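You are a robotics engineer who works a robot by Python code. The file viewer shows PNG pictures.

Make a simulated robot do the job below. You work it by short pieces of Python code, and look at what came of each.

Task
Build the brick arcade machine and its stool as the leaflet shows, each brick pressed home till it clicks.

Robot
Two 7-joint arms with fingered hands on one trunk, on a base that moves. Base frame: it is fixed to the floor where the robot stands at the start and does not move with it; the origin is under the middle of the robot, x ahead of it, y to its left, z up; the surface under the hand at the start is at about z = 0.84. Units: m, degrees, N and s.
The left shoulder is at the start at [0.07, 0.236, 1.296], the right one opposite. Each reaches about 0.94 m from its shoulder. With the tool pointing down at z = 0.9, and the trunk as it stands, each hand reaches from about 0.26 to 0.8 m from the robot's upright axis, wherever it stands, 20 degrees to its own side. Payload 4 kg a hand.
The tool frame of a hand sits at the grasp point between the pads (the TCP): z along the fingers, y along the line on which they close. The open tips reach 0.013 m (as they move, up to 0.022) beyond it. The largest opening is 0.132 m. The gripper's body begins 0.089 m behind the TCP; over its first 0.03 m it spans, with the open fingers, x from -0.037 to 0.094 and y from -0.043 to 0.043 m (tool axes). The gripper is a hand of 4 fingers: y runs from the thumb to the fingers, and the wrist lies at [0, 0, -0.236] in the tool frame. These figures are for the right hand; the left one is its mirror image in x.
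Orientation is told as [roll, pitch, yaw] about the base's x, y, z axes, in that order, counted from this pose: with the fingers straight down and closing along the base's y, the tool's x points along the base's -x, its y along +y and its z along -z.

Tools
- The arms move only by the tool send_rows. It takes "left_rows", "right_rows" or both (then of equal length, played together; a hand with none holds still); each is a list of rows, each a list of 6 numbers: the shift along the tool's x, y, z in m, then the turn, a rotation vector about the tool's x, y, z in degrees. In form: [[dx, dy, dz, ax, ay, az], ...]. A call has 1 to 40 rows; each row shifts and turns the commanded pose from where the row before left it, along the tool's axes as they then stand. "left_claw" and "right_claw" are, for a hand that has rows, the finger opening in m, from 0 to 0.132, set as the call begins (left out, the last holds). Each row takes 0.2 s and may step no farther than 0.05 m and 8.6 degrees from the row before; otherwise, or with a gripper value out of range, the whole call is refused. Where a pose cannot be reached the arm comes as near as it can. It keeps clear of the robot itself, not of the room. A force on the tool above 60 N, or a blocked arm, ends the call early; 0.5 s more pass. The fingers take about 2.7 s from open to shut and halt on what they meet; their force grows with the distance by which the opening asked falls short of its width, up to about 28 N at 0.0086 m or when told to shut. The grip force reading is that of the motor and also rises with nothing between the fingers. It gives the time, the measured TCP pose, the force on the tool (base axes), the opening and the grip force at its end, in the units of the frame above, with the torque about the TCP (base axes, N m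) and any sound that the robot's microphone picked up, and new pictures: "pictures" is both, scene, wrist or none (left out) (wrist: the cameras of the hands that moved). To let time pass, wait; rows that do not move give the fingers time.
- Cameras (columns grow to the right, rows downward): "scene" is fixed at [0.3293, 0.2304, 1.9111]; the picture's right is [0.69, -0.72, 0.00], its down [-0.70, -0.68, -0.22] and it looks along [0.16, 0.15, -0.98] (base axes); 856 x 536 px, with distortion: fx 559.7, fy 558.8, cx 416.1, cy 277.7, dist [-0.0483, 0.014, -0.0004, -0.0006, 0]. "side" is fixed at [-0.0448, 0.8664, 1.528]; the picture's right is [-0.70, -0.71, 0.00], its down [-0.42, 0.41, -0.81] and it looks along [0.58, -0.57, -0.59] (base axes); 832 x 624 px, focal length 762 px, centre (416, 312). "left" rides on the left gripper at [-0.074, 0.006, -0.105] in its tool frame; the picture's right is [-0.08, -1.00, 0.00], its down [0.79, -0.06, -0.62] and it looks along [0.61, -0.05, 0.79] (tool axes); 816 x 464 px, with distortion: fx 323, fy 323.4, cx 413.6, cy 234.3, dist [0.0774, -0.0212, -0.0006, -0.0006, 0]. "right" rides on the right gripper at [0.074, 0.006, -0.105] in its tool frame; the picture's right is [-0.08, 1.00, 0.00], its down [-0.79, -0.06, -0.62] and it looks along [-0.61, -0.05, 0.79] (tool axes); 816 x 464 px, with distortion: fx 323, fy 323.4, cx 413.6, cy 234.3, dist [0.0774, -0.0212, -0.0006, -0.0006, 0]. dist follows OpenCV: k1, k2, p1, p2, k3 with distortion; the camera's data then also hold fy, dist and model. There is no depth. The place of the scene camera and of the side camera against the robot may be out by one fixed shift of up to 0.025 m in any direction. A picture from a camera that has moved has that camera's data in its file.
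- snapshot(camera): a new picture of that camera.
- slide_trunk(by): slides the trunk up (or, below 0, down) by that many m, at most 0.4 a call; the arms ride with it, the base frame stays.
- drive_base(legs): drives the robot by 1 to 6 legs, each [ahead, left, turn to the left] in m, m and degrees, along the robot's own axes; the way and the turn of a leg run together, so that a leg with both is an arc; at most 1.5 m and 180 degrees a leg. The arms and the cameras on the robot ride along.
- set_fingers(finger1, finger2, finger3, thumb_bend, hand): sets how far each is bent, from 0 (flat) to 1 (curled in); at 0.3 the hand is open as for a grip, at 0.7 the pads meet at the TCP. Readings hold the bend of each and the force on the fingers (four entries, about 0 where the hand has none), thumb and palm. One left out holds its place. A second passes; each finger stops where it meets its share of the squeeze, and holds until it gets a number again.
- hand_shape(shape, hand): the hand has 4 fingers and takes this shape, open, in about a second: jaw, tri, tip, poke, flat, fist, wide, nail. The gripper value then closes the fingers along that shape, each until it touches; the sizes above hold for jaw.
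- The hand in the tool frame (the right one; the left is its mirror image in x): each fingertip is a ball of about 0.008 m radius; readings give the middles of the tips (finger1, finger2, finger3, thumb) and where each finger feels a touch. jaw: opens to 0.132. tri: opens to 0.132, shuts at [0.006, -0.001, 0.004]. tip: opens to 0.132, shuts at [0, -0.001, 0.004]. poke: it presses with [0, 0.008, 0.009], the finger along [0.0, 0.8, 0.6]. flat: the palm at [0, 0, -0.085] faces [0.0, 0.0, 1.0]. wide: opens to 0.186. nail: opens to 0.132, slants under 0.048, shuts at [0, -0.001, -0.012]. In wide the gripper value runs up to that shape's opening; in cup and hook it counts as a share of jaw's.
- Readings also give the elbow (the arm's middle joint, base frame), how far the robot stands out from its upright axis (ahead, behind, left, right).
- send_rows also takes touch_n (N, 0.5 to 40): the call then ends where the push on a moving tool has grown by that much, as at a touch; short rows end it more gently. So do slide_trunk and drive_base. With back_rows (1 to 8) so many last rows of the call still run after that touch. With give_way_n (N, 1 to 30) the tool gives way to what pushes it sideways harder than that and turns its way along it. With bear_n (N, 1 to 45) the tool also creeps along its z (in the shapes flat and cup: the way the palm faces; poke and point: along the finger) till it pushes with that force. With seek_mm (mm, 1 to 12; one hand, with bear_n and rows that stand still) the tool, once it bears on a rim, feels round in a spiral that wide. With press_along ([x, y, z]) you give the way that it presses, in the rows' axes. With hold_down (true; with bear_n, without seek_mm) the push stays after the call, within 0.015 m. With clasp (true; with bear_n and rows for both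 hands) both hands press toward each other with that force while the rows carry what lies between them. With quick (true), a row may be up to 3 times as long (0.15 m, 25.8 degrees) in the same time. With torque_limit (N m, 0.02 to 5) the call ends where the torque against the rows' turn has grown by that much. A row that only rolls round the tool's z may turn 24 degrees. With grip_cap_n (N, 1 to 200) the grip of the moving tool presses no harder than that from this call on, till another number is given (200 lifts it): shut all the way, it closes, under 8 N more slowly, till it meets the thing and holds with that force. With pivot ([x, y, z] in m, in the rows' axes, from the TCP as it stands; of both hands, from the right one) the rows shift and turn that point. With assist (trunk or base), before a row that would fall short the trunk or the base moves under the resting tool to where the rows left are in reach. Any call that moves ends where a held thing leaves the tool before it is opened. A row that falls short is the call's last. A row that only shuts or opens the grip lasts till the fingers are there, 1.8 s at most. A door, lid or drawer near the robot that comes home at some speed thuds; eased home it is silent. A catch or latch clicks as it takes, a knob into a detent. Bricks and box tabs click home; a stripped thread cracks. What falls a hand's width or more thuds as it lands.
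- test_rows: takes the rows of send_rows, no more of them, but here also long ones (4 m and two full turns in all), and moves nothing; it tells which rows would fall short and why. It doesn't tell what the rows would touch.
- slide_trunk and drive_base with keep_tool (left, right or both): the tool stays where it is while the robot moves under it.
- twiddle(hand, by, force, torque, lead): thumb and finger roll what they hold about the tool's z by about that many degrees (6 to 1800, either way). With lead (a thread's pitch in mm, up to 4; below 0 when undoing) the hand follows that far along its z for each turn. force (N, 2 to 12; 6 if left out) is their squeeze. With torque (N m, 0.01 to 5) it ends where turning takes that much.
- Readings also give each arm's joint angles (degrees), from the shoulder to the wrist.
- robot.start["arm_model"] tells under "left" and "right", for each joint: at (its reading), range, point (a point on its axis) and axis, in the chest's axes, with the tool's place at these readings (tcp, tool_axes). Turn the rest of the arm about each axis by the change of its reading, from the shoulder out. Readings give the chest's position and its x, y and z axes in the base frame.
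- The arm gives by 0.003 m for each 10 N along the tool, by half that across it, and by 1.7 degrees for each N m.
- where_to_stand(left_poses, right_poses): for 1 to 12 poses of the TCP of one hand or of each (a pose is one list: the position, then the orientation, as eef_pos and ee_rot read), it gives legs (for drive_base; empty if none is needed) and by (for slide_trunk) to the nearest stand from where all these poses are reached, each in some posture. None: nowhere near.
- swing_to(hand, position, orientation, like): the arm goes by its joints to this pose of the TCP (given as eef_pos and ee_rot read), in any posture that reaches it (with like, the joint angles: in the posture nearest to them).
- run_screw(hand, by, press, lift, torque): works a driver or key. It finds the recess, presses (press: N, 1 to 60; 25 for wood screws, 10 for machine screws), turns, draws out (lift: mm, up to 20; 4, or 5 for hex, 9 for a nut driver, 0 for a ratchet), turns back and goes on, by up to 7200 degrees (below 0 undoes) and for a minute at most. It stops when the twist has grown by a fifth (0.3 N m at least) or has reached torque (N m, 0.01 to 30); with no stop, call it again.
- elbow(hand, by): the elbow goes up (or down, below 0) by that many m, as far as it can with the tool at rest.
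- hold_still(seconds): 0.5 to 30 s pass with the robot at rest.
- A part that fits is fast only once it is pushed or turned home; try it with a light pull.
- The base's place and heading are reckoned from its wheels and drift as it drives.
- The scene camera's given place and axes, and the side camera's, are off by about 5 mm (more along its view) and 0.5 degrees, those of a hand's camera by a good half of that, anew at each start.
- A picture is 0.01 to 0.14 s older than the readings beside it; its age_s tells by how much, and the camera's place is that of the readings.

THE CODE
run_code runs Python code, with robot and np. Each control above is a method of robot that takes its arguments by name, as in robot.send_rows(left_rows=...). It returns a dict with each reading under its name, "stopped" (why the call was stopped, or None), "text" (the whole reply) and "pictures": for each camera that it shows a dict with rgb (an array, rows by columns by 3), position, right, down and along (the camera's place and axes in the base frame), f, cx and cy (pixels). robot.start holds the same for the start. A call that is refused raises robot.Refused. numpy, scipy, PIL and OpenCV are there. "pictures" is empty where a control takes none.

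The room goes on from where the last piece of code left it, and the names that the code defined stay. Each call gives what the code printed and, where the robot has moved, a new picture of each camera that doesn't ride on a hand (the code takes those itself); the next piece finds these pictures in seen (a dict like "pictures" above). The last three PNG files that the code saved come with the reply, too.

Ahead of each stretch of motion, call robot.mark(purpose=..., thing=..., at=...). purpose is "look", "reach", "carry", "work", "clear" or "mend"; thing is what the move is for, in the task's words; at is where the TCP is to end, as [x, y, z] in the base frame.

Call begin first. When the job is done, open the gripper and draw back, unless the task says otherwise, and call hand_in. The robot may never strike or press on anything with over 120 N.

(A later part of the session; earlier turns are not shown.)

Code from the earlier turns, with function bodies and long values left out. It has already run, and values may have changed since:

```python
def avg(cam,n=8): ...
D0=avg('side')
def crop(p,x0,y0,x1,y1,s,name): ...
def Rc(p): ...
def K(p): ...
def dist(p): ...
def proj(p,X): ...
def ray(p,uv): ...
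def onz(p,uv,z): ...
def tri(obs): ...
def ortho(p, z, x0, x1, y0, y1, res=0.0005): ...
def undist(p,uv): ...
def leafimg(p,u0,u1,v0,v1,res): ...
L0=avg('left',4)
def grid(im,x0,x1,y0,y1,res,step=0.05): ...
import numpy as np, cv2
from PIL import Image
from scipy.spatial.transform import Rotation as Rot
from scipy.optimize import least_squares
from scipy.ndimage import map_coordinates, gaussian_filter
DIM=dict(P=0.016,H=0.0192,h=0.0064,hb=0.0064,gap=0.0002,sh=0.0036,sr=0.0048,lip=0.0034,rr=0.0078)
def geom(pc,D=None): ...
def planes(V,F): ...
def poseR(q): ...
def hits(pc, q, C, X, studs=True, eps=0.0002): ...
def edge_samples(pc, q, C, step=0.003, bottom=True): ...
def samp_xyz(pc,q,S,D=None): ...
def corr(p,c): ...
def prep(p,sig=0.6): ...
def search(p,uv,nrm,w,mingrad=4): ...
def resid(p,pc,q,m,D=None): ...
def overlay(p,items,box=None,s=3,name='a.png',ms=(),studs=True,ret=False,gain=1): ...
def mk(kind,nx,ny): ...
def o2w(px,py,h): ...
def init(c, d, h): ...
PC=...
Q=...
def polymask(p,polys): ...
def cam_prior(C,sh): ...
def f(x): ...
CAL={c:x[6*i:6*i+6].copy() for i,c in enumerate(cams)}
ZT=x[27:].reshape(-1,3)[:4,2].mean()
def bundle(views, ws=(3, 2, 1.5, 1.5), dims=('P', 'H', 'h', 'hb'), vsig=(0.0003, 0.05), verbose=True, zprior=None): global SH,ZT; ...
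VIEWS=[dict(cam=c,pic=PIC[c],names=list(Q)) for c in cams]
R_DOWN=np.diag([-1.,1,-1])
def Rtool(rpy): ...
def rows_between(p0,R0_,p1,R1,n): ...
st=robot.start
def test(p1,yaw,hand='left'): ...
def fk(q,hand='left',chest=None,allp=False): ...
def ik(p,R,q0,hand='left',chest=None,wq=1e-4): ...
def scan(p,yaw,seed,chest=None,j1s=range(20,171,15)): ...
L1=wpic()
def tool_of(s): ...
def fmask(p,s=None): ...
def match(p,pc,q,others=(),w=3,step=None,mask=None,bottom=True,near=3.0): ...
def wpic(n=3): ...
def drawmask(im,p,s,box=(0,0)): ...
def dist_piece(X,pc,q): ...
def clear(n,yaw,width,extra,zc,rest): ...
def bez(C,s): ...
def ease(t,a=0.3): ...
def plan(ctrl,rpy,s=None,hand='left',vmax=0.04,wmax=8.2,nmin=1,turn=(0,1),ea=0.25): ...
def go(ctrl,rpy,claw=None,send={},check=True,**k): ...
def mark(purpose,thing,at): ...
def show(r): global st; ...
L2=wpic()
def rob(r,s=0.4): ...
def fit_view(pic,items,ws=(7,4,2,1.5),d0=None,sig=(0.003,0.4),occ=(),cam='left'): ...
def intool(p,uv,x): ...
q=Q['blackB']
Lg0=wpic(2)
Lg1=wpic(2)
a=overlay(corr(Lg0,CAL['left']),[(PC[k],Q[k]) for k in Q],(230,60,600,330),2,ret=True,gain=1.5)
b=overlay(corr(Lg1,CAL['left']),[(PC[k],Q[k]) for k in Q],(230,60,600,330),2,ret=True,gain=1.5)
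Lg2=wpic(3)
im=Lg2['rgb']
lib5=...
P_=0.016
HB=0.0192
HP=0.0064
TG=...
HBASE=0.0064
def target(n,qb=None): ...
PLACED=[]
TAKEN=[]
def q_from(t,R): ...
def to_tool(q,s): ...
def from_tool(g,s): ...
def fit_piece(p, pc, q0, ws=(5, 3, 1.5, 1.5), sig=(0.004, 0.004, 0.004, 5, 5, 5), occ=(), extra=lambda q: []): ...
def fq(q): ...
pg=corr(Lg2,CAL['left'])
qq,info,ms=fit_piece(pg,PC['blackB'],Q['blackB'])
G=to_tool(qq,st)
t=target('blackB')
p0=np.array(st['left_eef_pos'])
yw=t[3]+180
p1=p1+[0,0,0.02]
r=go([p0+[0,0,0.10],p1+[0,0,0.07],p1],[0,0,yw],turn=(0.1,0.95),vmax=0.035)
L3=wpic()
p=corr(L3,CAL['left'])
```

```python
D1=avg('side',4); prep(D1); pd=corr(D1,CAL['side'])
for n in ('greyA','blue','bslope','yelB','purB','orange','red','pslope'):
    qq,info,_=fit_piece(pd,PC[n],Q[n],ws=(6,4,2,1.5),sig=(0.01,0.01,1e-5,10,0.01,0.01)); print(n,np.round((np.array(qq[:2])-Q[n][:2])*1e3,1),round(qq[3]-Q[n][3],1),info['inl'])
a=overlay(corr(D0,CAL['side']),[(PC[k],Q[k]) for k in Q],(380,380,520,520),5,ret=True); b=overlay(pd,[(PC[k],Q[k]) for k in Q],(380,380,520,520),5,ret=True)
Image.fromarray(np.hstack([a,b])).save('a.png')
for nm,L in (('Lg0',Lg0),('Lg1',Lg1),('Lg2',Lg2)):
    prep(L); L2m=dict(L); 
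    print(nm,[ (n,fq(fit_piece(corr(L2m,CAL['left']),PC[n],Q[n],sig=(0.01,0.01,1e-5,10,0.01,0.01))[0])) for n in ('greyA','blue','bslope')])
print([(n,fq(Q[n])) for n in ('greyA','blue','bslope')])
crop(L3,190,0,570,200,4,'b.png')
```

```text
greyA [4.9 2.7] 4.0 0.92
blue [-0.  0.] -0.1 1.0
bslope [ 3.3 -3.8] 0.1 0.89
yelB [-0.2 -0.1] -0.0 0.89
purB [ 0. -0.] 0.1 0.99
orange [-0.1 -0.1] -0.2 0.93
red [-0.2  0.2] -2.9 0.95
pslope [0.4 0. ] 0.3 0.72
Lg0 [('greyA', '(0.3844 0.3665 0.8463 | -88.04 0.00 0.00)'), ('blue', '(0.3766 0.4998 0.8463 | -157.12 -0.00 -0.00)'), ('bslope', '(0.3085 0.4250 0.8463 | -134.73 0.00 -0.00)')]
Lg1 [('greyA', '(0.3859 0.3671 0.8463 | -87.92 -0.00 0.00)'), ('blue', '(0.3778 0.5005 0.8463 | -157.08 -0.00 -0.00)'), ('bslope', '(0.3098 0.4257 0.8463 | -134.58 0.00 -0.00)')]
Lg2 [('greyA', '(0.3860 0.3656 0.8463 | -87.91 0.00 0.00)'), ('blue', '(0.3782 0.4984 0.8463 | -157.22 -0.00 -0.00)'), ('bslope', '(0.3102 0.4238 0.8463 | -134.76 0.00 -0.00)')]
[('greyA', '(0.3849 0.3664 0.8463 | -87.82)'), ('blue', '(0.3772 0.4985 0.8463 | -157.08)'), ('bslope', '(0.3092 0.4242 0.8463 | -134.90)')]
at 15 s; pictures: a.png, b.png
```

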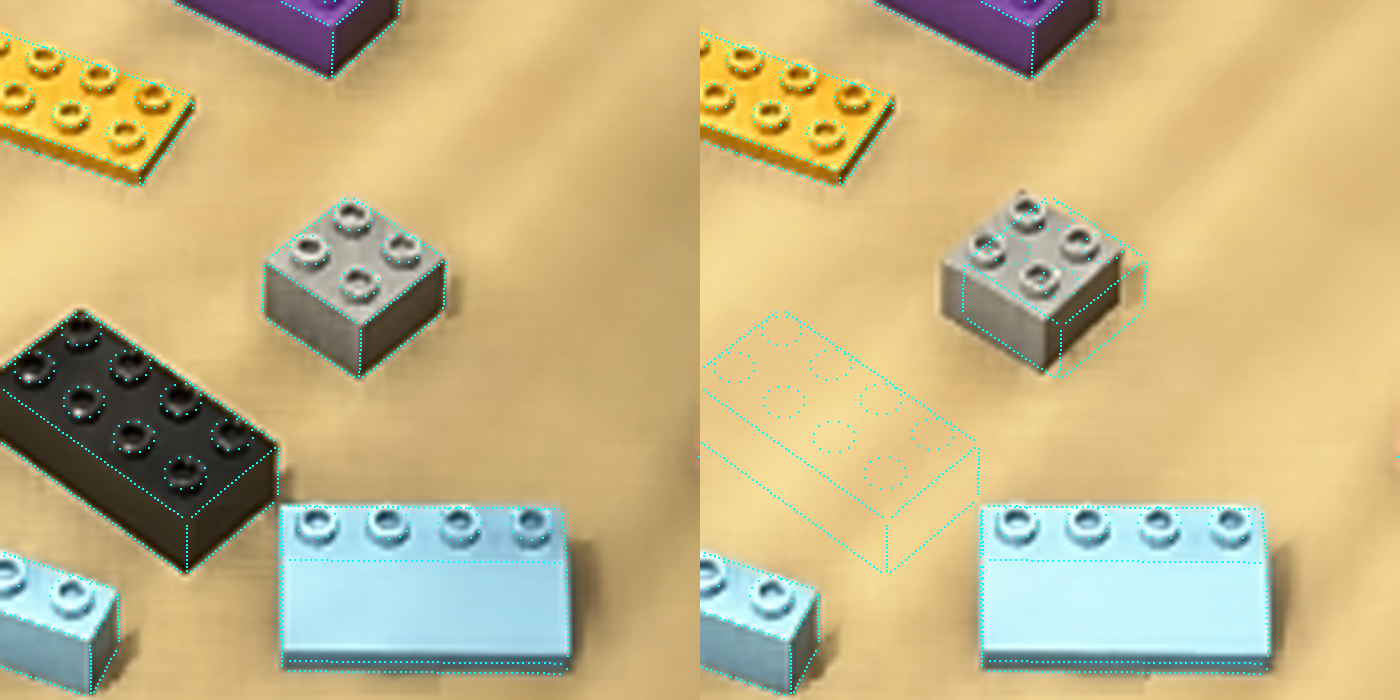

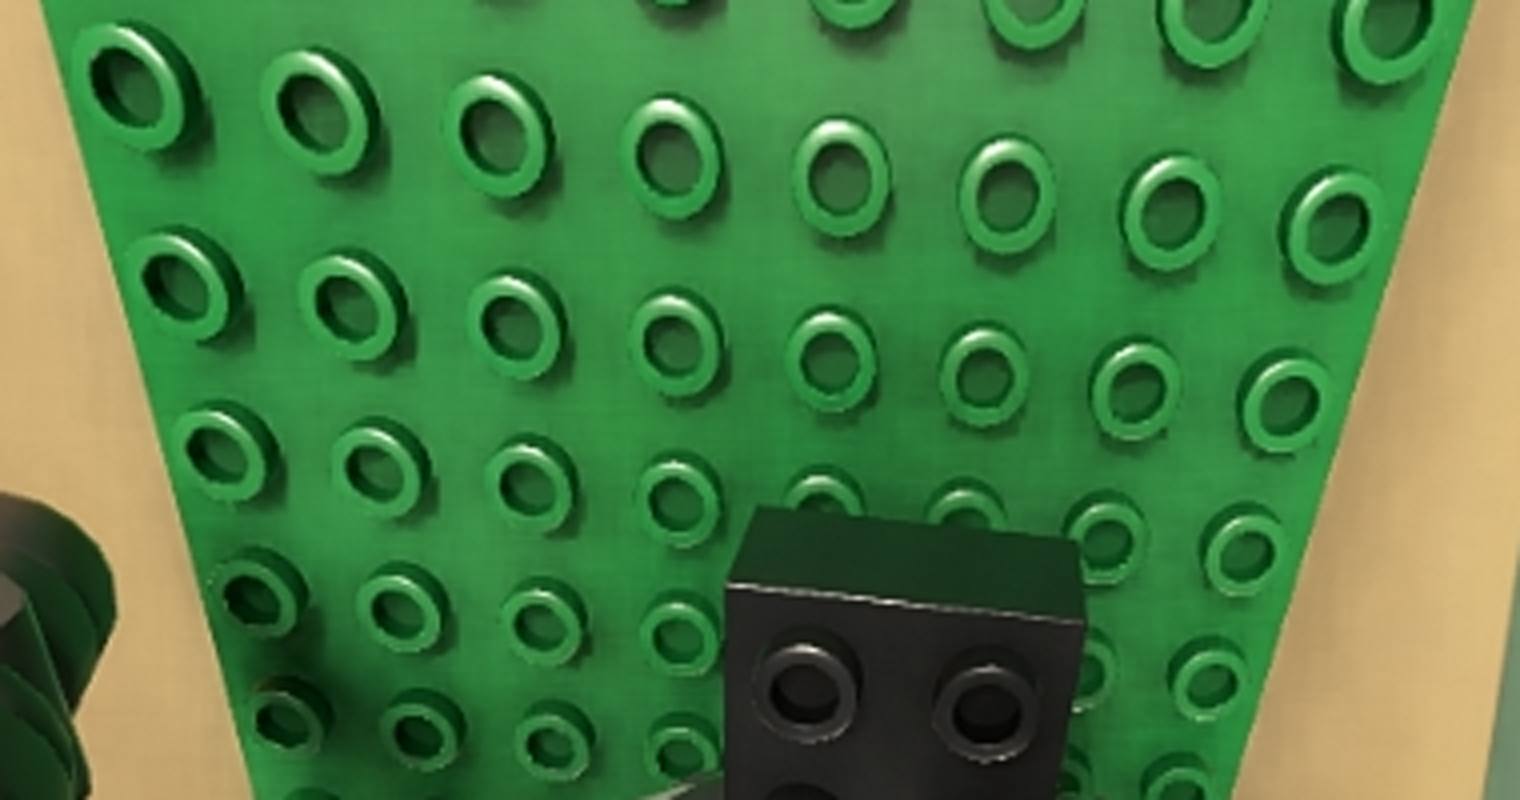

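```python
qq,_,_=fit_piece(pd,PC['greyA'],Q['greyA'],ws=(6,4,2,1.5),sig=(0.01,0.01,1e-5,10,0.01,0.01))
Q['greyA']=qq[:4]
for v in VIEWS: v['names']=[n for n in v['names'] if n!='greyA']
print(list(robot.snapshot(camera='left').keys()))
lib6=r'''
DIM.setdefault('ri',0.0031); DIM.setdefault('ro',0.0046); DIM.setdefault('sv',0.0035)
def samp_xyz(pc,q,S,D=None):
    D=D or DIM
    V,F,stc,h=geom(pc,D); R=poseR(q); X=np.zeros((len(S),3)); T=np.zeros((len(S),3))
    e=S[:,3]<2.5
    if e.any():
        i=S[e,0].astype(int); j=S[e,1].astype(int); t=S[e,2:3]; X[e]=V[i]*(1-t)+V[j]*t; T[e]=V[j]-V[i]
    if (~e).any():
        i=S[~e,0].astype(int); a=S[~e,2]; r=np.where(S[~e,3]==3,D['ro'],D['ri'])
        X[~e]=np.c_[stc[i,0]+r*np.cos(a),stc[i,1]+r*np.sin(a),np.full(len(a),h+D['sv'])]; T[~e]=np.c_[-np.sin(a),np.cos(a),0*a]*0.01
    return X@R.T+np.array(q[:3]),T@R.T
def match_studs(p,pc,q,others=(),w=3,mask=None):
    V,F,stc,h=geom(pc); C=p['position']
    if len(stc)==0: return None
    an=(np.arange(10)+.5)*2*np.pi/10
    S=np.array([(i,0,a,k) for i in range(len(stc)) for a in an for k in (3,4)],float)
    X,T=samp_xyz(pc,q,S); c=(X-C)@Rc(p).T; d=np.linalg.norm(c,axis=1)
    ok=(c[:,2]>0.02)&(np.hypot(c[:,0],c[:,1])<1.5*c[:,2])&(d<0.25)&((C[2]-X[:,2])/d>0.55)
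    if ok.sum()<5: return None
    S,X,T=S[ok],X[ok],T[ok]; ok=np.ones(len(S),bool)
    for opc,oq in others: ok&=~hits(opc,oq,C,X,eps=-8e-4)
    uv=proj(p,X); t2=proj(p,X+T*1e-2)-uv; t2/=np.linalg.norm(t2,axis=1,keepdims=True); nrm=np.c_[-t2[:,1],t2[:,0]]
    rad=np.cross(T,poseR(q)[:,2]); o2=proj(p,X+rad*1e-2)-uv
    nrm*=np.sign(np.sum(o2*nrm,1))[:,None]*np.where(S[:,3]==3,-1,1)[:,None]   # towards the bright ring
    Hh,W=p['rgb'].shape[:2]; ok&=(uv[:,0]>4)&(uv[:,0]<W-5)&(uv[:,1]>4)&(uv[:,1]<Hh-5)
    mask=p.get('mask') if mask is None else mask
    if mask is not None:
        ii=np.clip(np.round(uv).astype(int),0,[W-1,Hh-1]); ok&=mask[ii[:,1],ii[:,0]]==0
    if ok.sum()<5: return None
    S,uv,nrm=S[ok],uv[ok],nrm[ok]
    sm=prep(p); lum=np.log((sm[0]+sm[1]+sm[2])/3+25)*100
    ts=np.arange(-w-1,w+1.01,0.25); Qp=uv[:,None,:]+ts[None,:,None]*nrm[:,None,:]
    v=map_coordinates(lum,[Qp[...,1],Qp[...,0]],order=3,prefilter=False,mode='nearest'); G=v[:,4:]-v[:,:-4]; tt=ts[2:-2]
    pk=(G[:,1:-1]>=G[:,:-2])&(G[:,1:-1]>G[:,2:])&(G[:,1:-1]>0)
    sc=np.where(pk,G[:,1:-1]*np.exp(-0.5*(tt[1:-1]/(0.8*w))**2),0); b=sc.argmax(1)+1; r=np.arange(len(uv))
    a0,a1,a2=G[r,b-1],G[r,b],G[r,b+1]; off=tt[b]+0.25*0.5*(a0-a2)/np.minimum(a0-2*a1+a2,-1e-6)
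    g=(sc.max(1)>0)&(a1>2.5)
    if g.sum()<5: return None
    return dict(S=S[g],uv=(uv+off[:,None]*nrm)[g],n=nrm[g],w=0.6*np.minimum(1,a1/8)[g])
if '_match1' not in globals(): _match1=match
USE=dict(edges=True,studs=True)
def match(p,pc,q,others=(),w=3,**k):
    a=_match1(p,pc,q,others,w,**k) if USE['edges'] else None
    b=match_studs(p,pc,q,others,w) if (USE['studs'] and p['f']<400) else None
    if a and b: return {k:np.concatenate([a[k],b[k]]) for k in a}
    return a or b
'''
exec(lib6)
# calibrate the ring's radii and height on loose bricks, whose outlines are fitted apart
data=[]
for v in VIEWS[-2:]:
    p=corr(v['pic'],CAL['left']+v['d'])
    for n in v['names']:
        m=match_studs(p,PC[n],Q[n],[],2)
        if m: data.append((p,n,m))
def f(x):
    D=dict(DIM); D.update(ri=x[0],ro=x[1],sv=x[2]); return rob(np.concatenate([resid(p,PC[n],Q[n],m,D) for p,n,m in data]))
s=least_squares(f,[0.0031,0.0046,0.0035],x_scale=1e-3); print(s.x*1e3,np.median(abs(s.fun)))
DIM.update(ri=s.x[0],ro=s.x[1],sv=s.x[2])
for p,n,m in data:
    USE['edges']=False; qq,info,_=fit_piece(p,PC[n],Q[n],ws=(2,1.5),sig=(0.01,0.01,1e-5,10,0.01,0.01)); USE['edges']=True
    print(n,np.round((np.array(qq[:2])-Q[n][:2])*1e3,2),round(qq[3]-Q[n][3],2),info['n'],info['med'])
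prep(L3); p=corr(L3,CAL['left']); qh0=from_tool(G,L3['st'])
q0=list(Q['base']); q0[1]+=0.003
qb,info,mb=fit_piece(p,PC['base'],q0,ws=(5,3,2,1.5),sig=(0.01,0.01,0.01,3,1,1),occ=[(PC['blackB'],qh0)]); print('base',fq(qb),fq(Q['base']),info)
qh,info,mh=fit_piece(p,PC['blackB'],qh0,ws=(3,2,1.5)); print('held',fq(qh),fq(qh0),info)
overlay(p,[(PC['base'],qb),(PC['blackB'],qh)],(190,0,570,300),4,'a.png',ms=mb+mh)
```

```text
['stopped', 'text', 'taken', 'pictures']
[2.9276 4.5469 3.9592] 0.1509899089265646
blackB [0.04 0.11] -0.02 147 0.13
purA [ 0.09 -0.05] 0.06 107 0.11
bslope [-0.11 -0.07] 0.09 72 0.09
pslope [-0.12  0.07] 0.02 63 0.08
blue [-0.08 -0.06] -0.27 59 0.14
white [-0.07  0.05] -0.0 10 0.07
blackB [-0.01  0.1 ] 0.01 144 0.1
yelB [ 0.03 -0.25] -0.35 23 0.26
bslope [ 0.08 -0.07] 0.12 30 0.11
pslope [0.04 0.07] -0.44 43 0.21
blue [-0.07 -0.04] -0.17 55 0.1
base (0.6478 0.1847 0.8473 | -92.02 -0.18 0.06) (0.6469 0.1812 0.8463 | -91.71) {'n': 786, 'med': 0.09, 'inl': 0.99, 'sd': array([0.03, 0.04, 0.07, 0.04, 0.13, 0.1 ])}
held (0.6645 0.1516 0.8761 | -91.59 0.11 -3.54) (0.6641 0.1506 0.8747 | -91.76 -0.35 -1.79) {'n': 256, 'med': 0.18, 'inl': 0.93, 'sd': array([0.12, 0.18, 0.2 , 0.11, 0.23, 0.4 ])}
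at 15 s; pictures: a.png
```

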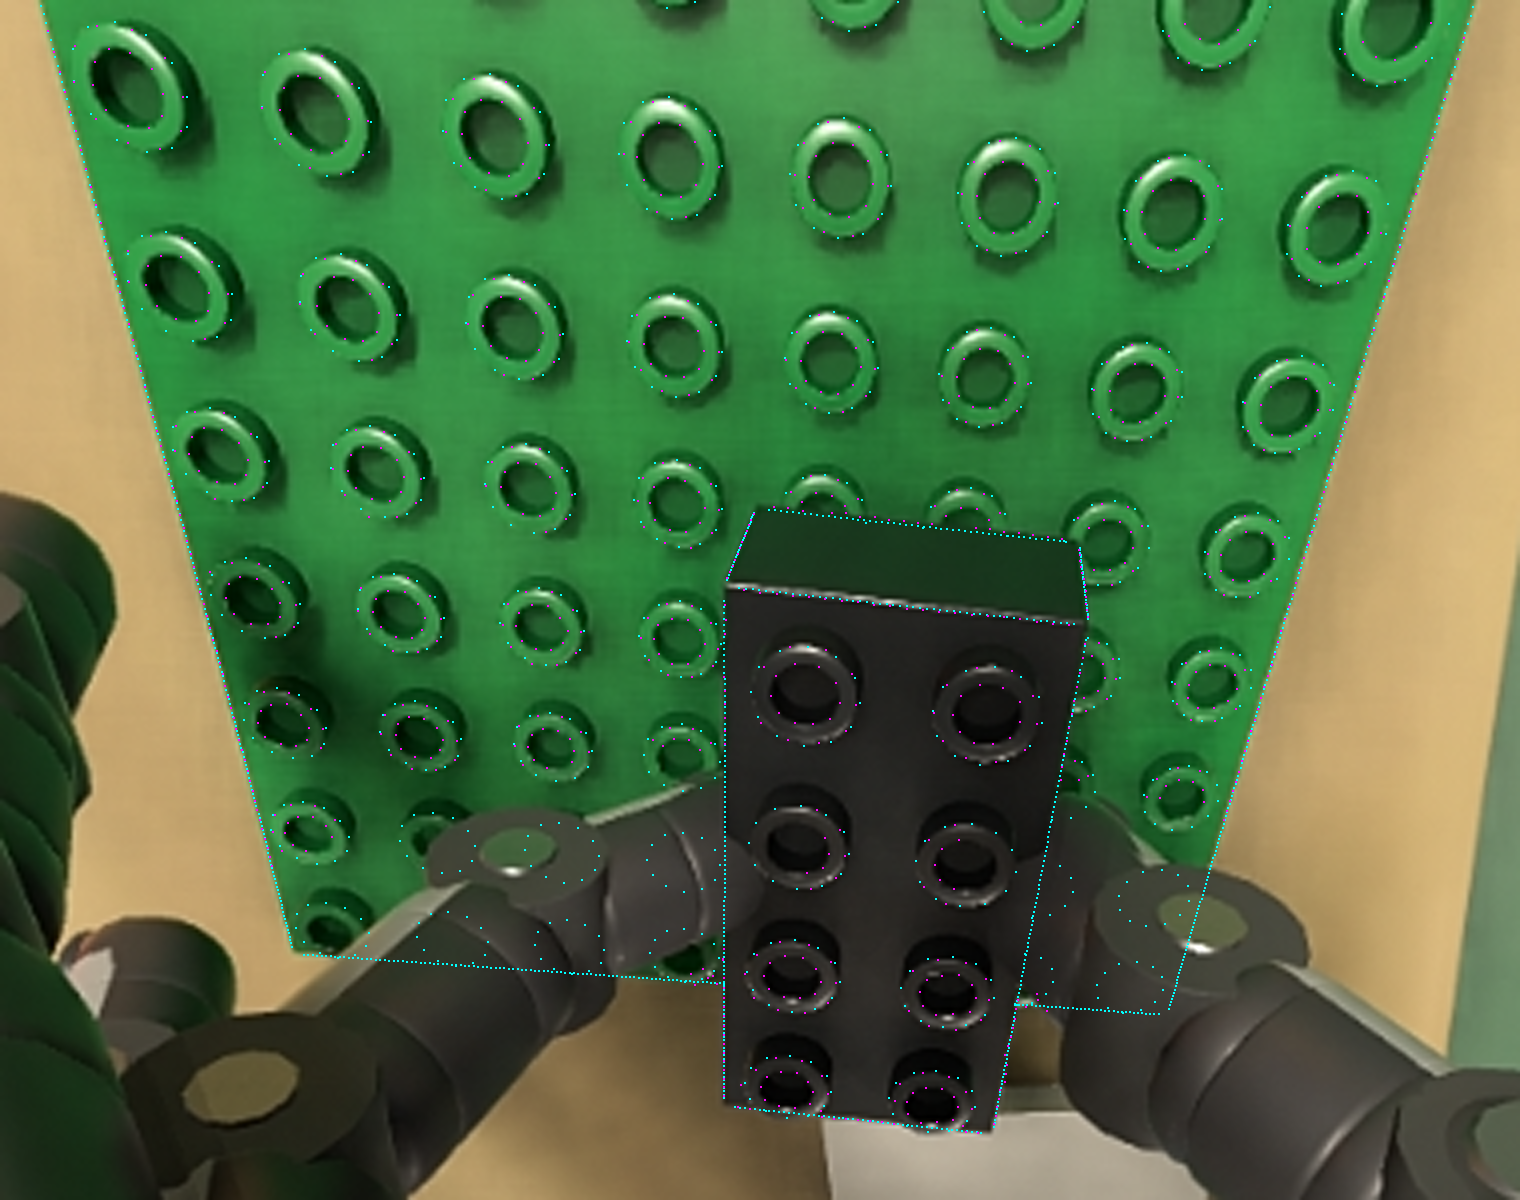

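```python
DIM['hb']=DIM['h']; DIM['sh']=0.004
lib7=r'''
def built(qb): return [(PC[n],target(n,qb)) for n in PLACED]
def measure(n,g=None,nimg=3,wb=(5,3,2,1.5),wh=(5,3,2,1.5),qb0=None,pic=None,box=(190,0,620,330),save='a.png',gain=1.2,sc=3):
    global G,QB,QH,LP
    LP=L=pic or wpic(nimg); prep(L); p=corr(L,CAL['left']); qh0=from_tool(G if g is None else g,L['st'])
    qh,ih,mh=fit_piece(p,PC[n],qh0,ws=wh,sig=(0.004,0.004,0.004,5,5,5) if PC[n]['kind']!='round' else (0.004,0.004,0.004,0.01,5,5))
    q0=list(QB[:4] if qb0 is None else qb0)
    qb,ib,mb=fit_piece(p,PC['base'],q0,ws=wb,sig=(0.01,0.01,0.005,3,0.15,0.15),occ=[(PC[n],qh)],extra=built)
    G=to_tool(qh,L['st']); QB=qb; QH=qh; t=target(n,qb)
    dy=(qh[3]-t[3]+90)%180-90
    if PC[n]['nx']==PC[n]['ny']: dy=(dy+45)%90-45
    print('base',fq(qb),ib); print('held',fq(qh),ih)
    print('held-target mm',np.round((np.array(qh[:3])-t[:3])*1e3,2),'yaw %.2f'%dy,'tilt',np.round(np.array(qh[4:])-qb[4:],2),'| in tool mm',np.round(G[0]*1e3,1))
    if save: overlay(p,[(PC['base'],qb)]+built(qb)+[(PC[n],qh)],box,sc,save,gain=gain)
    return qh,qb
def tool_for(n,dz=0,level=1.0,off=(0,0)):
    # the tool pose that puts the held piece dz over its place
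    t=target(n,QB); qh=from_tool(G,st); per=90 if PC[n]['nx']==PC[n]['ny'] else 180
    dy=(qh[3]-t[3]+per/2)%per-per/2
    yaw=qh[3]-dy
    if PC[n]['kind']=='round':
        y0=st['left_ee_rot'][2]; yaw=qh[3]
    Rp=poseR([0,0,0,yaw,qh[4]*(1-level),qh[5]*(1-level)]); R=Rp@G[1].T
    T=np.array(t[:3])+[off[0],off[1],dz]-R@G[0]
    rpy=Rot.from_matrix(R@R_DOWN).as_euler('xyz',degrees=True)
    if rpy[2]<-60: rpy[2]+=360
    return T,rpy
'''
exec(lib7)
QB=qb; G=to_tool(qh,L3['st'])
measure('blackB',pic=L3,save=None)
T,rpy=tool_for('blackB',0.007); print(T,rpy)
r=go([T],rpy,vmax=0.006,nmin=4)
measure('blackB')
```

```text
base (0.6478 0.1848 0.8478 | -92.02 -0.10 0.05) {'n': 782, 'med': 0.09, 'inl': 1.0, 'sd': array([0.03, 0.04, 0.07, 0.04, 0.1 , 0.08])}
held (0.6645 0.1517 0.8762 | -91.58 0.13 -3.57) {'n': 252, 'med': 0.18, 'inl': 0.93, 'sd': array([0.12, 0.18, 0.2 , 0.11, 0.23, 0.4 ])}
held-target mm [ 1.91 -0.58 21.93] yaw 0.43 tilt [ 0.23 -3.62] | in tool mm [ 0.4 -1.6 15.6]
[0.662  0.1527 0.8768] [ 3.2632  0.333  87.8801]
t 17.2 stopped: None | left joints allow a turn about the tool's z of: [140.0, -240.0]
   pos [0.6623, 0.1535, 0.8772] [3.1, 0.3, 88.0] F [-0.1, 0.0, 0.5] T [0.02, -0.03, -0.01] w 0.0189 gf 27.5 ff [0.0, 27.8, 0.1, 0.0, 27.8, 0.0] tips [0.0005, 0.0165, 0.0054] [-0.0002, -0.0195, 0.0033] j [93, 7, -128, 50, -64, 28, -45] cz 1.2929 {'left_touch': [None, [0.0005, 0.0157, 0.0047], None, [-0.0006, -0.0164, 0.0026]]}
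   rows 4 err mm [0.3 0.8 0.4]
base (0.6473 0.1838 0.8471 | -92.02 -0.13 -0.06) {'n': 751, 'med': 0.1, 'inl': 1.0, 'sd': array([0.03, 0.04, 0.06, 0.04, 0.08, 0.07])}
held (0.6619 0.1519 0.8613 | -92.09 -0.68 -0.45) {'n': 264, 'med': 0.15, 'inl': 0.98, 'sd': array([0.14, 0.18, 0.22, 0.13, 0.22, 0.41])}
held-target mm [-0.29  0.54  7.79] yaw -0.08 tilt [-0.55 -0.39] | in tool mm [ 1.6 -0.5 15.9]
at 17 s; pictures: scene, side, a.png
```

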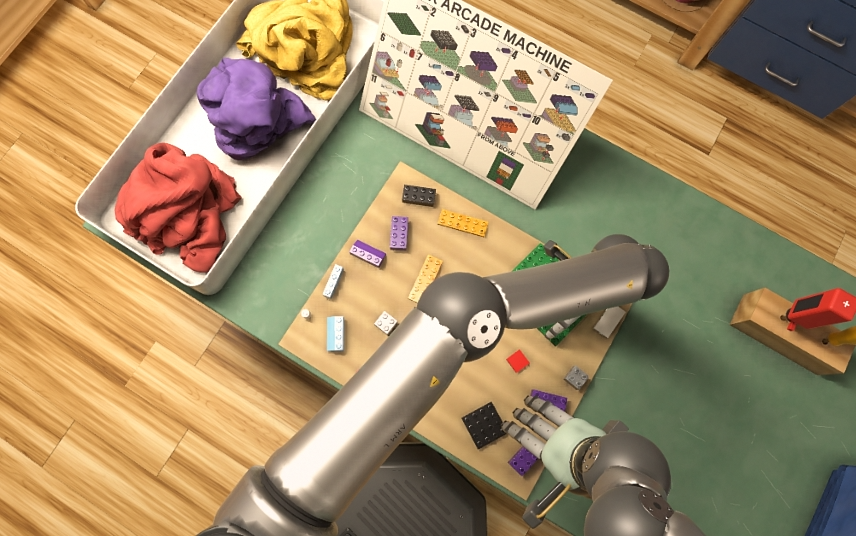

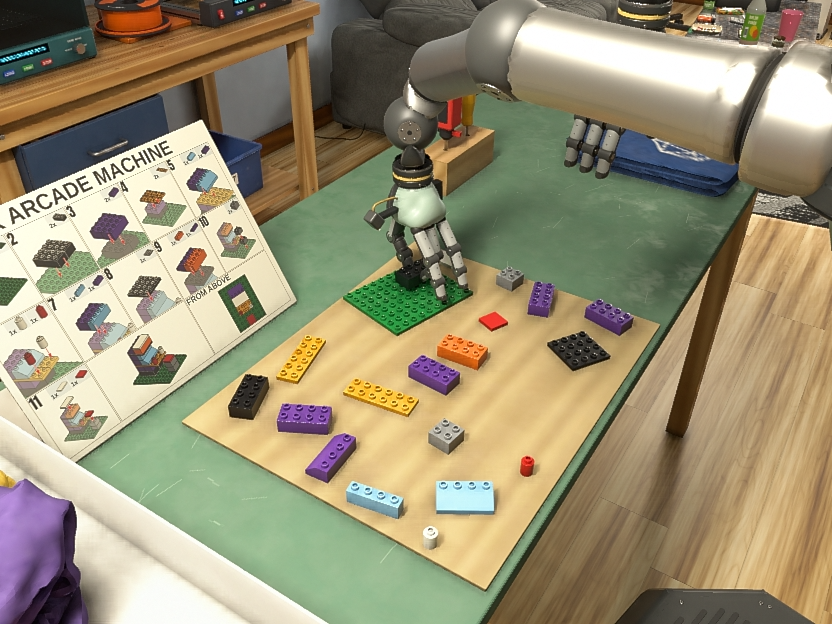

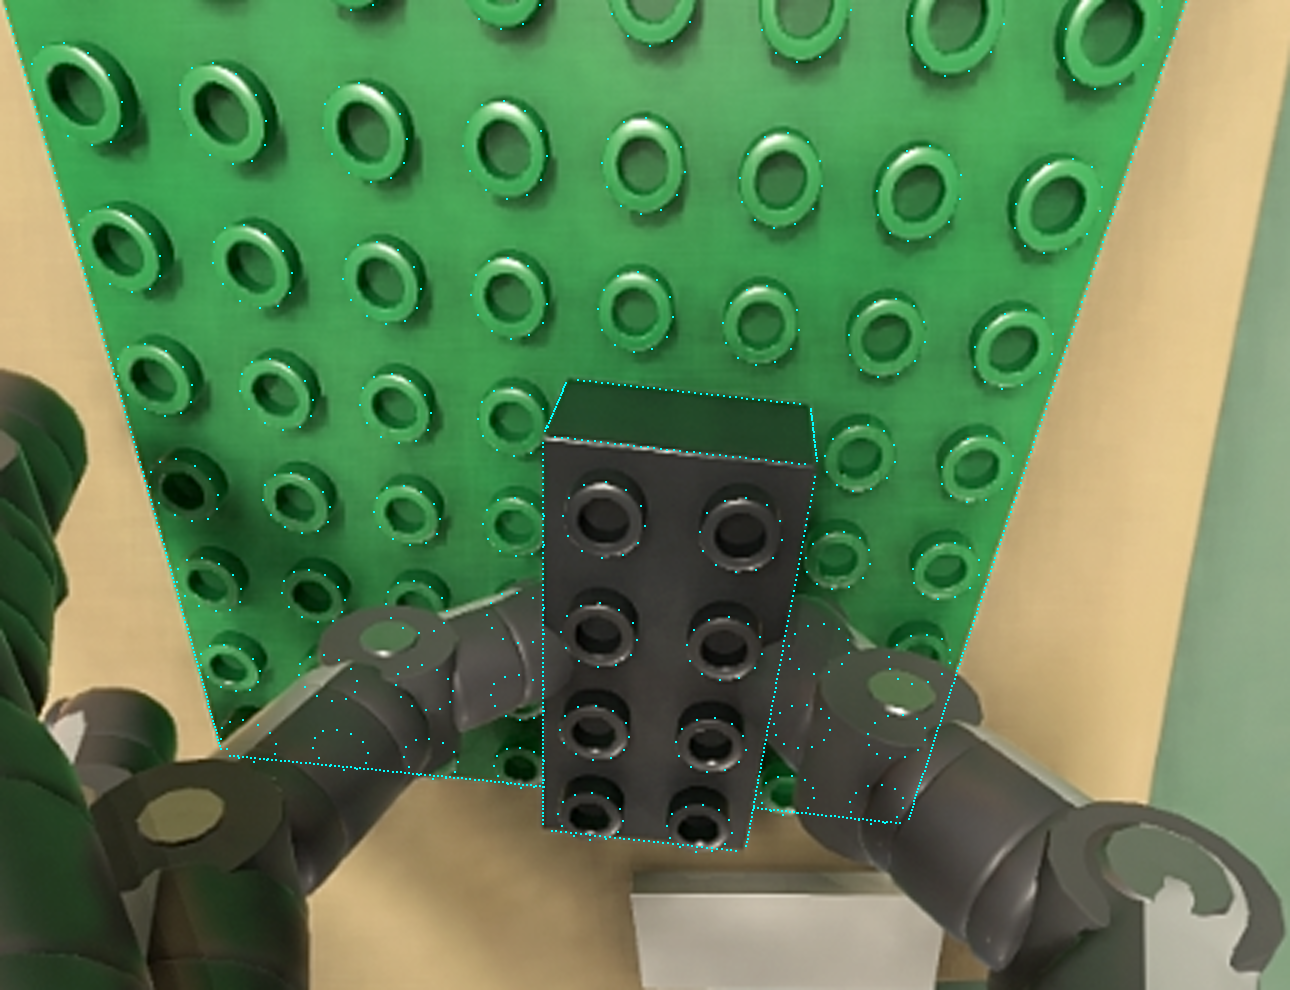

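```python
for i in range(3):
    r=robot.snapshot(camera='left'); p=r['pictures']['left']; print(r['taken'],p['position'],p['age_s'])
print(LP['position'])
# nominal mount from resting pictures
for L,s_ in ((L0,robot.start),(L1,L1['st']),(L2,L2['st']),(Lg2,Lg2['st']),(L3,L3['st']),(LP,LP['st'])):
    T,R=np.array(s_['left_eef_pos']),Rtool(s_['left_ee_rot']); print((L['position']-T)@R,(Rc(L)@R).round(4).tolist())
```

```text
[0.6639 0.2263 0.9835] 0.029
 [0.6639 0.2263 0.9835] 0.029
 [0.6639 0.2263 0.9835] 0.029
[0.6639 0.2263 0.9835]
[-0.0743  0.006  -0.1059] [[-0.0767, -0.9971, 0.0004], [0.7854, -0.0607, -0.616], [0.6142, -0.0469, 0.7878]]
[-0.0745  0.007  -0.1059] [[-0.0792, -0.9969, 0.0018], [0.7843, -0.0634, -0.6172], [0.6153, -0.0474, 0.7868]]
[-0.0734  0.005  -0.1049] [[-0.0749, -0.9972, 0.0005], [0.7849, -0.0593, -0.6167], [0.615, -0.0458, 0.7872]]
[-0.0723  0.0063 -0.1064] [[-0.0777, -0.997, -0.001], [0.7848, -0.0606, -0.6167], [0.6148, -0.0487, 0.7872]]
[-0.0735  0.0057 -0.1073] [[-0.08, -0.9968, 0.0013], [0.7855, -0.0638, -0.6156], [0.6136, -0.0482, 0.788]]
[-0.0723  0.0067 -0.1065] [[-0.0756, -0.9971, -0.0001], [0.7845, -0.0593, -0.6173], [0.6156, -0.0467, 0.7867]]
at 17 s; pictures: none, as the robot has not moved
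```

```python
lib8=r'''
MT=np.array([-0.0738,0.006,-0.1057]); MR=np.array([[-0.0773,-0.997,0.0],[0.785,-0.0609,-0.6166],[0.6148,-0.0477,0.7873]])
u_,_,v_=np.linalg.svd(MR); MR=u_@v_
def state_of(p,s):
    Rc_=Rc(p); u,_,v=np.linalg.svd(Rc_); R=(u@v).T@MR; T=p['position']-R@MT
    s=dict(s); s['left_eef_pos']=list(T); s['left_ee_rot']=list(Rot.from_matrix(R@R_DOWN).as_euler('xyz',degrees=True)); return s
def wpic(n=3):
    global st
    last=None; ims=[]
    for i in range(12):
        p=robot.snapshot(camera='left')['pictures']['left']
        if last is not None and np.allclose(p['position'],last['position'],atol=1e-6): ims.append(p['rgb'].astype(np.float32))
        else: ims=[]
        last=p
        if len(ims)>=n: break
    p=dict(last)
    if ims: p['rgb']=np.clip(np.mean(ims,0)+.5,0,255).astype(np.uint8)
    else: print('not at rest')
    st=state_of(p,st); p['st']=st; p['mask']=fmask(p); return p
def wrows(ds):
    R=Rtool(st['left_ee_rot']); return [[float(a) for a in R.T@np.array(d,float)]+[0,0,0] for d in ds]
def down_axis(): return [float(a) for a in Rtool(st['left_ee_rot']).T@np.array([0,0,-1.])]
'''
exec(lib8)
measure('blackB',save=None,wb=(3,2,1.5),wh=(4,2,1.5))
e=np.array(QH[:3])-target('blackB',QB)[:3]
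mark('work','black 2x4 brick',np.array(st['left_eef_pos'])-e)
r=show(robot.send_rows(left_rows=wrows([[-e[0],-e[1],-0.0015]]+[[0,0,-0.001]]*7),touch_n=3))
measure('blackB',wb=(3,2,1.5),wh=(4,2,1.5))
```

```text
base (0.6473 0.1838 0.8471 | -92.02 -0.13 -0.06) {'n': 758, 'med': 0.11, 'inl': 1.0, 'sd': array([0.03, 0.04, 0.06, 0.04, 0.08, 0.07])}
held (0.6618 0.1518 0.8612 | -92.12 0.01 -0.27) {'n': 265, 'med': 0.22, 'inl': 0.92, 'sd': array([0.13, 0.2 , 0.23, 0.13, 0.25, 0.41])}
held-target mm [-0.37  0.44  7.64] yaw -0.10 tilt [ 0.13 -0.21] | in tool mm [-0.  -1.3 16.9]
t 19.2 stopped: None | left joints allow a turn about the tool's z of: [140.0, -240.0]
   pos [0.6635, 0.1504, 0.8714] [3.0, 0.3, 87.8] F [0.4, 1.1, 4.9] T [0.0, -0.03, 0.01] w 0.0193 gf 28.0 ff [0.1, 27.6, 0.1, 0.0, 29.3, 0.0] tips [0.0005, 0.0165, 0.0054] [0.0, -0.0181, 0.0033] j [92, 7, -128, 49, -63, 28, -45] cz 1.2937 {'left_touch': [None, [-0.0002, 0.0165, 0.0051], None, [0.0, -0.0153, 0.0025]]}
base (0.6473 0.1848 0.8470 | -92.09 -0.05 -0.05) {'n': 748, 'med': 0.11, 'inl': 0.99, 'sd': array([0.03, 0.03, 0.05, 0.04, 0.08, 0.07])}
held (0.6621 0.1524 0.8568 | -92.16 -0.27 -0.56) {'n': 261, 'med': 0.14, 'inl': 0.99, 'sd': array([0.13, 0.17, 0.21, 0.13, 0.22, 0.41])}
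held-target mm [-0.06  0.13  3.43] yaw -0.08 tilt [-0.22 -0.51] | in tool mm [-0.5 -0.8 14.5]
at 19 s; pictures: scene, side, a.png
```

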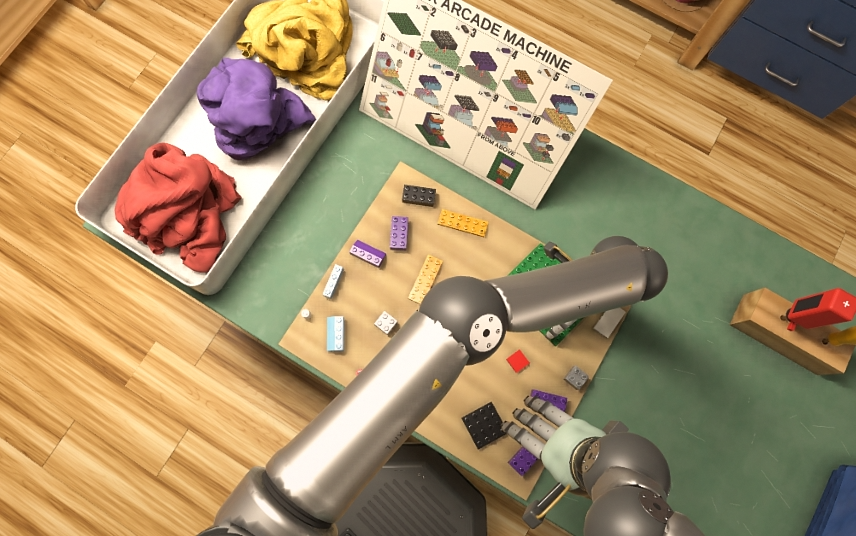

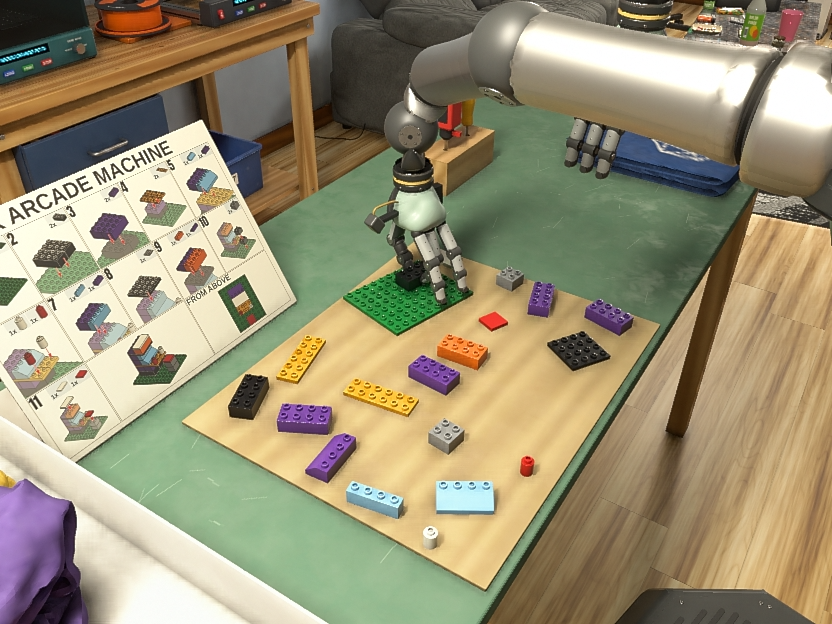

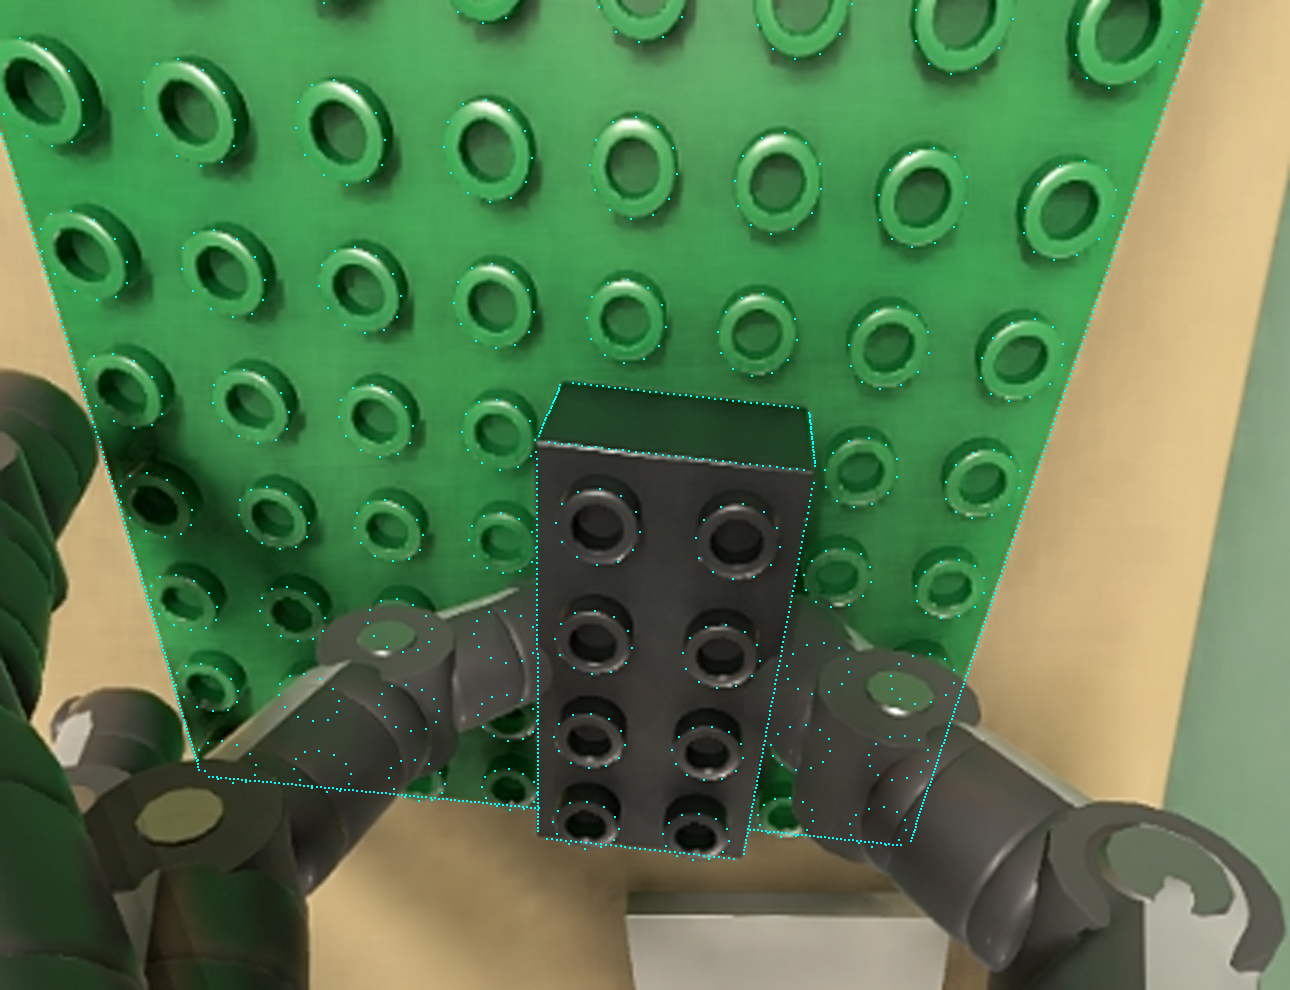

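```python
r=show(robot.send_rows(left_rows=[[0]*6]*5,bear_n=20,press_along=down_axis()))
measure('blackB',wb=(4,2,1.5),wh=(6,4,2,1.5))
```

```text
t 20.4 stopped: None | left joints allow a turn about the tool's z of: [140.0, -250.0]
   pos [0.6646, 0.152, 0.868] [2.8, 0.2, 87.8] F [1.8, 0.9, 13.9] T [0.01, 0.15, -0.05] w 0.02 gf 27.8 ff [0.0, 30.8, 0.0, 0.0, 31.7, 0.0] tips [0.0006, 0.019, 0.0058] [-0.0003, -0.0155, 0.0007] j [92, 6, -129, 47, -63, 28, -45] cz 1.2927 {'left_mean force': [1.46, 0.72, 14.64], 'left_touch': [None, [0.0002, 0.0188, 0.0059], None, [-0.0004, -0.0137, 0.0027]]}
base (0.6472 0.1847 0.8471 | -92.01 -0.04 -0.07) {'n': 748, 'med': 0.13, 'inl': 0.99, 'sd': array([0.03, 0.03, 0.05, 0.04, 0.07, 0.07])}
held (0.6637 0.1492 0.8492 | -92.50 -1.08 -4.12) {'n': 135, 'med': 0.23, 'inl': 0.79, 'sd': array([0.37, 0.27, 0.45, 0.35, 0.33, 0.99])}
held-target mm [ 1.68 -2.91 -4.33] yaw -0.49 tilt [-1.04 -4.05] | in tool mm [ 2.7 -1.2 18.8]
at 20 s; pictures: scene, side, a.png
```

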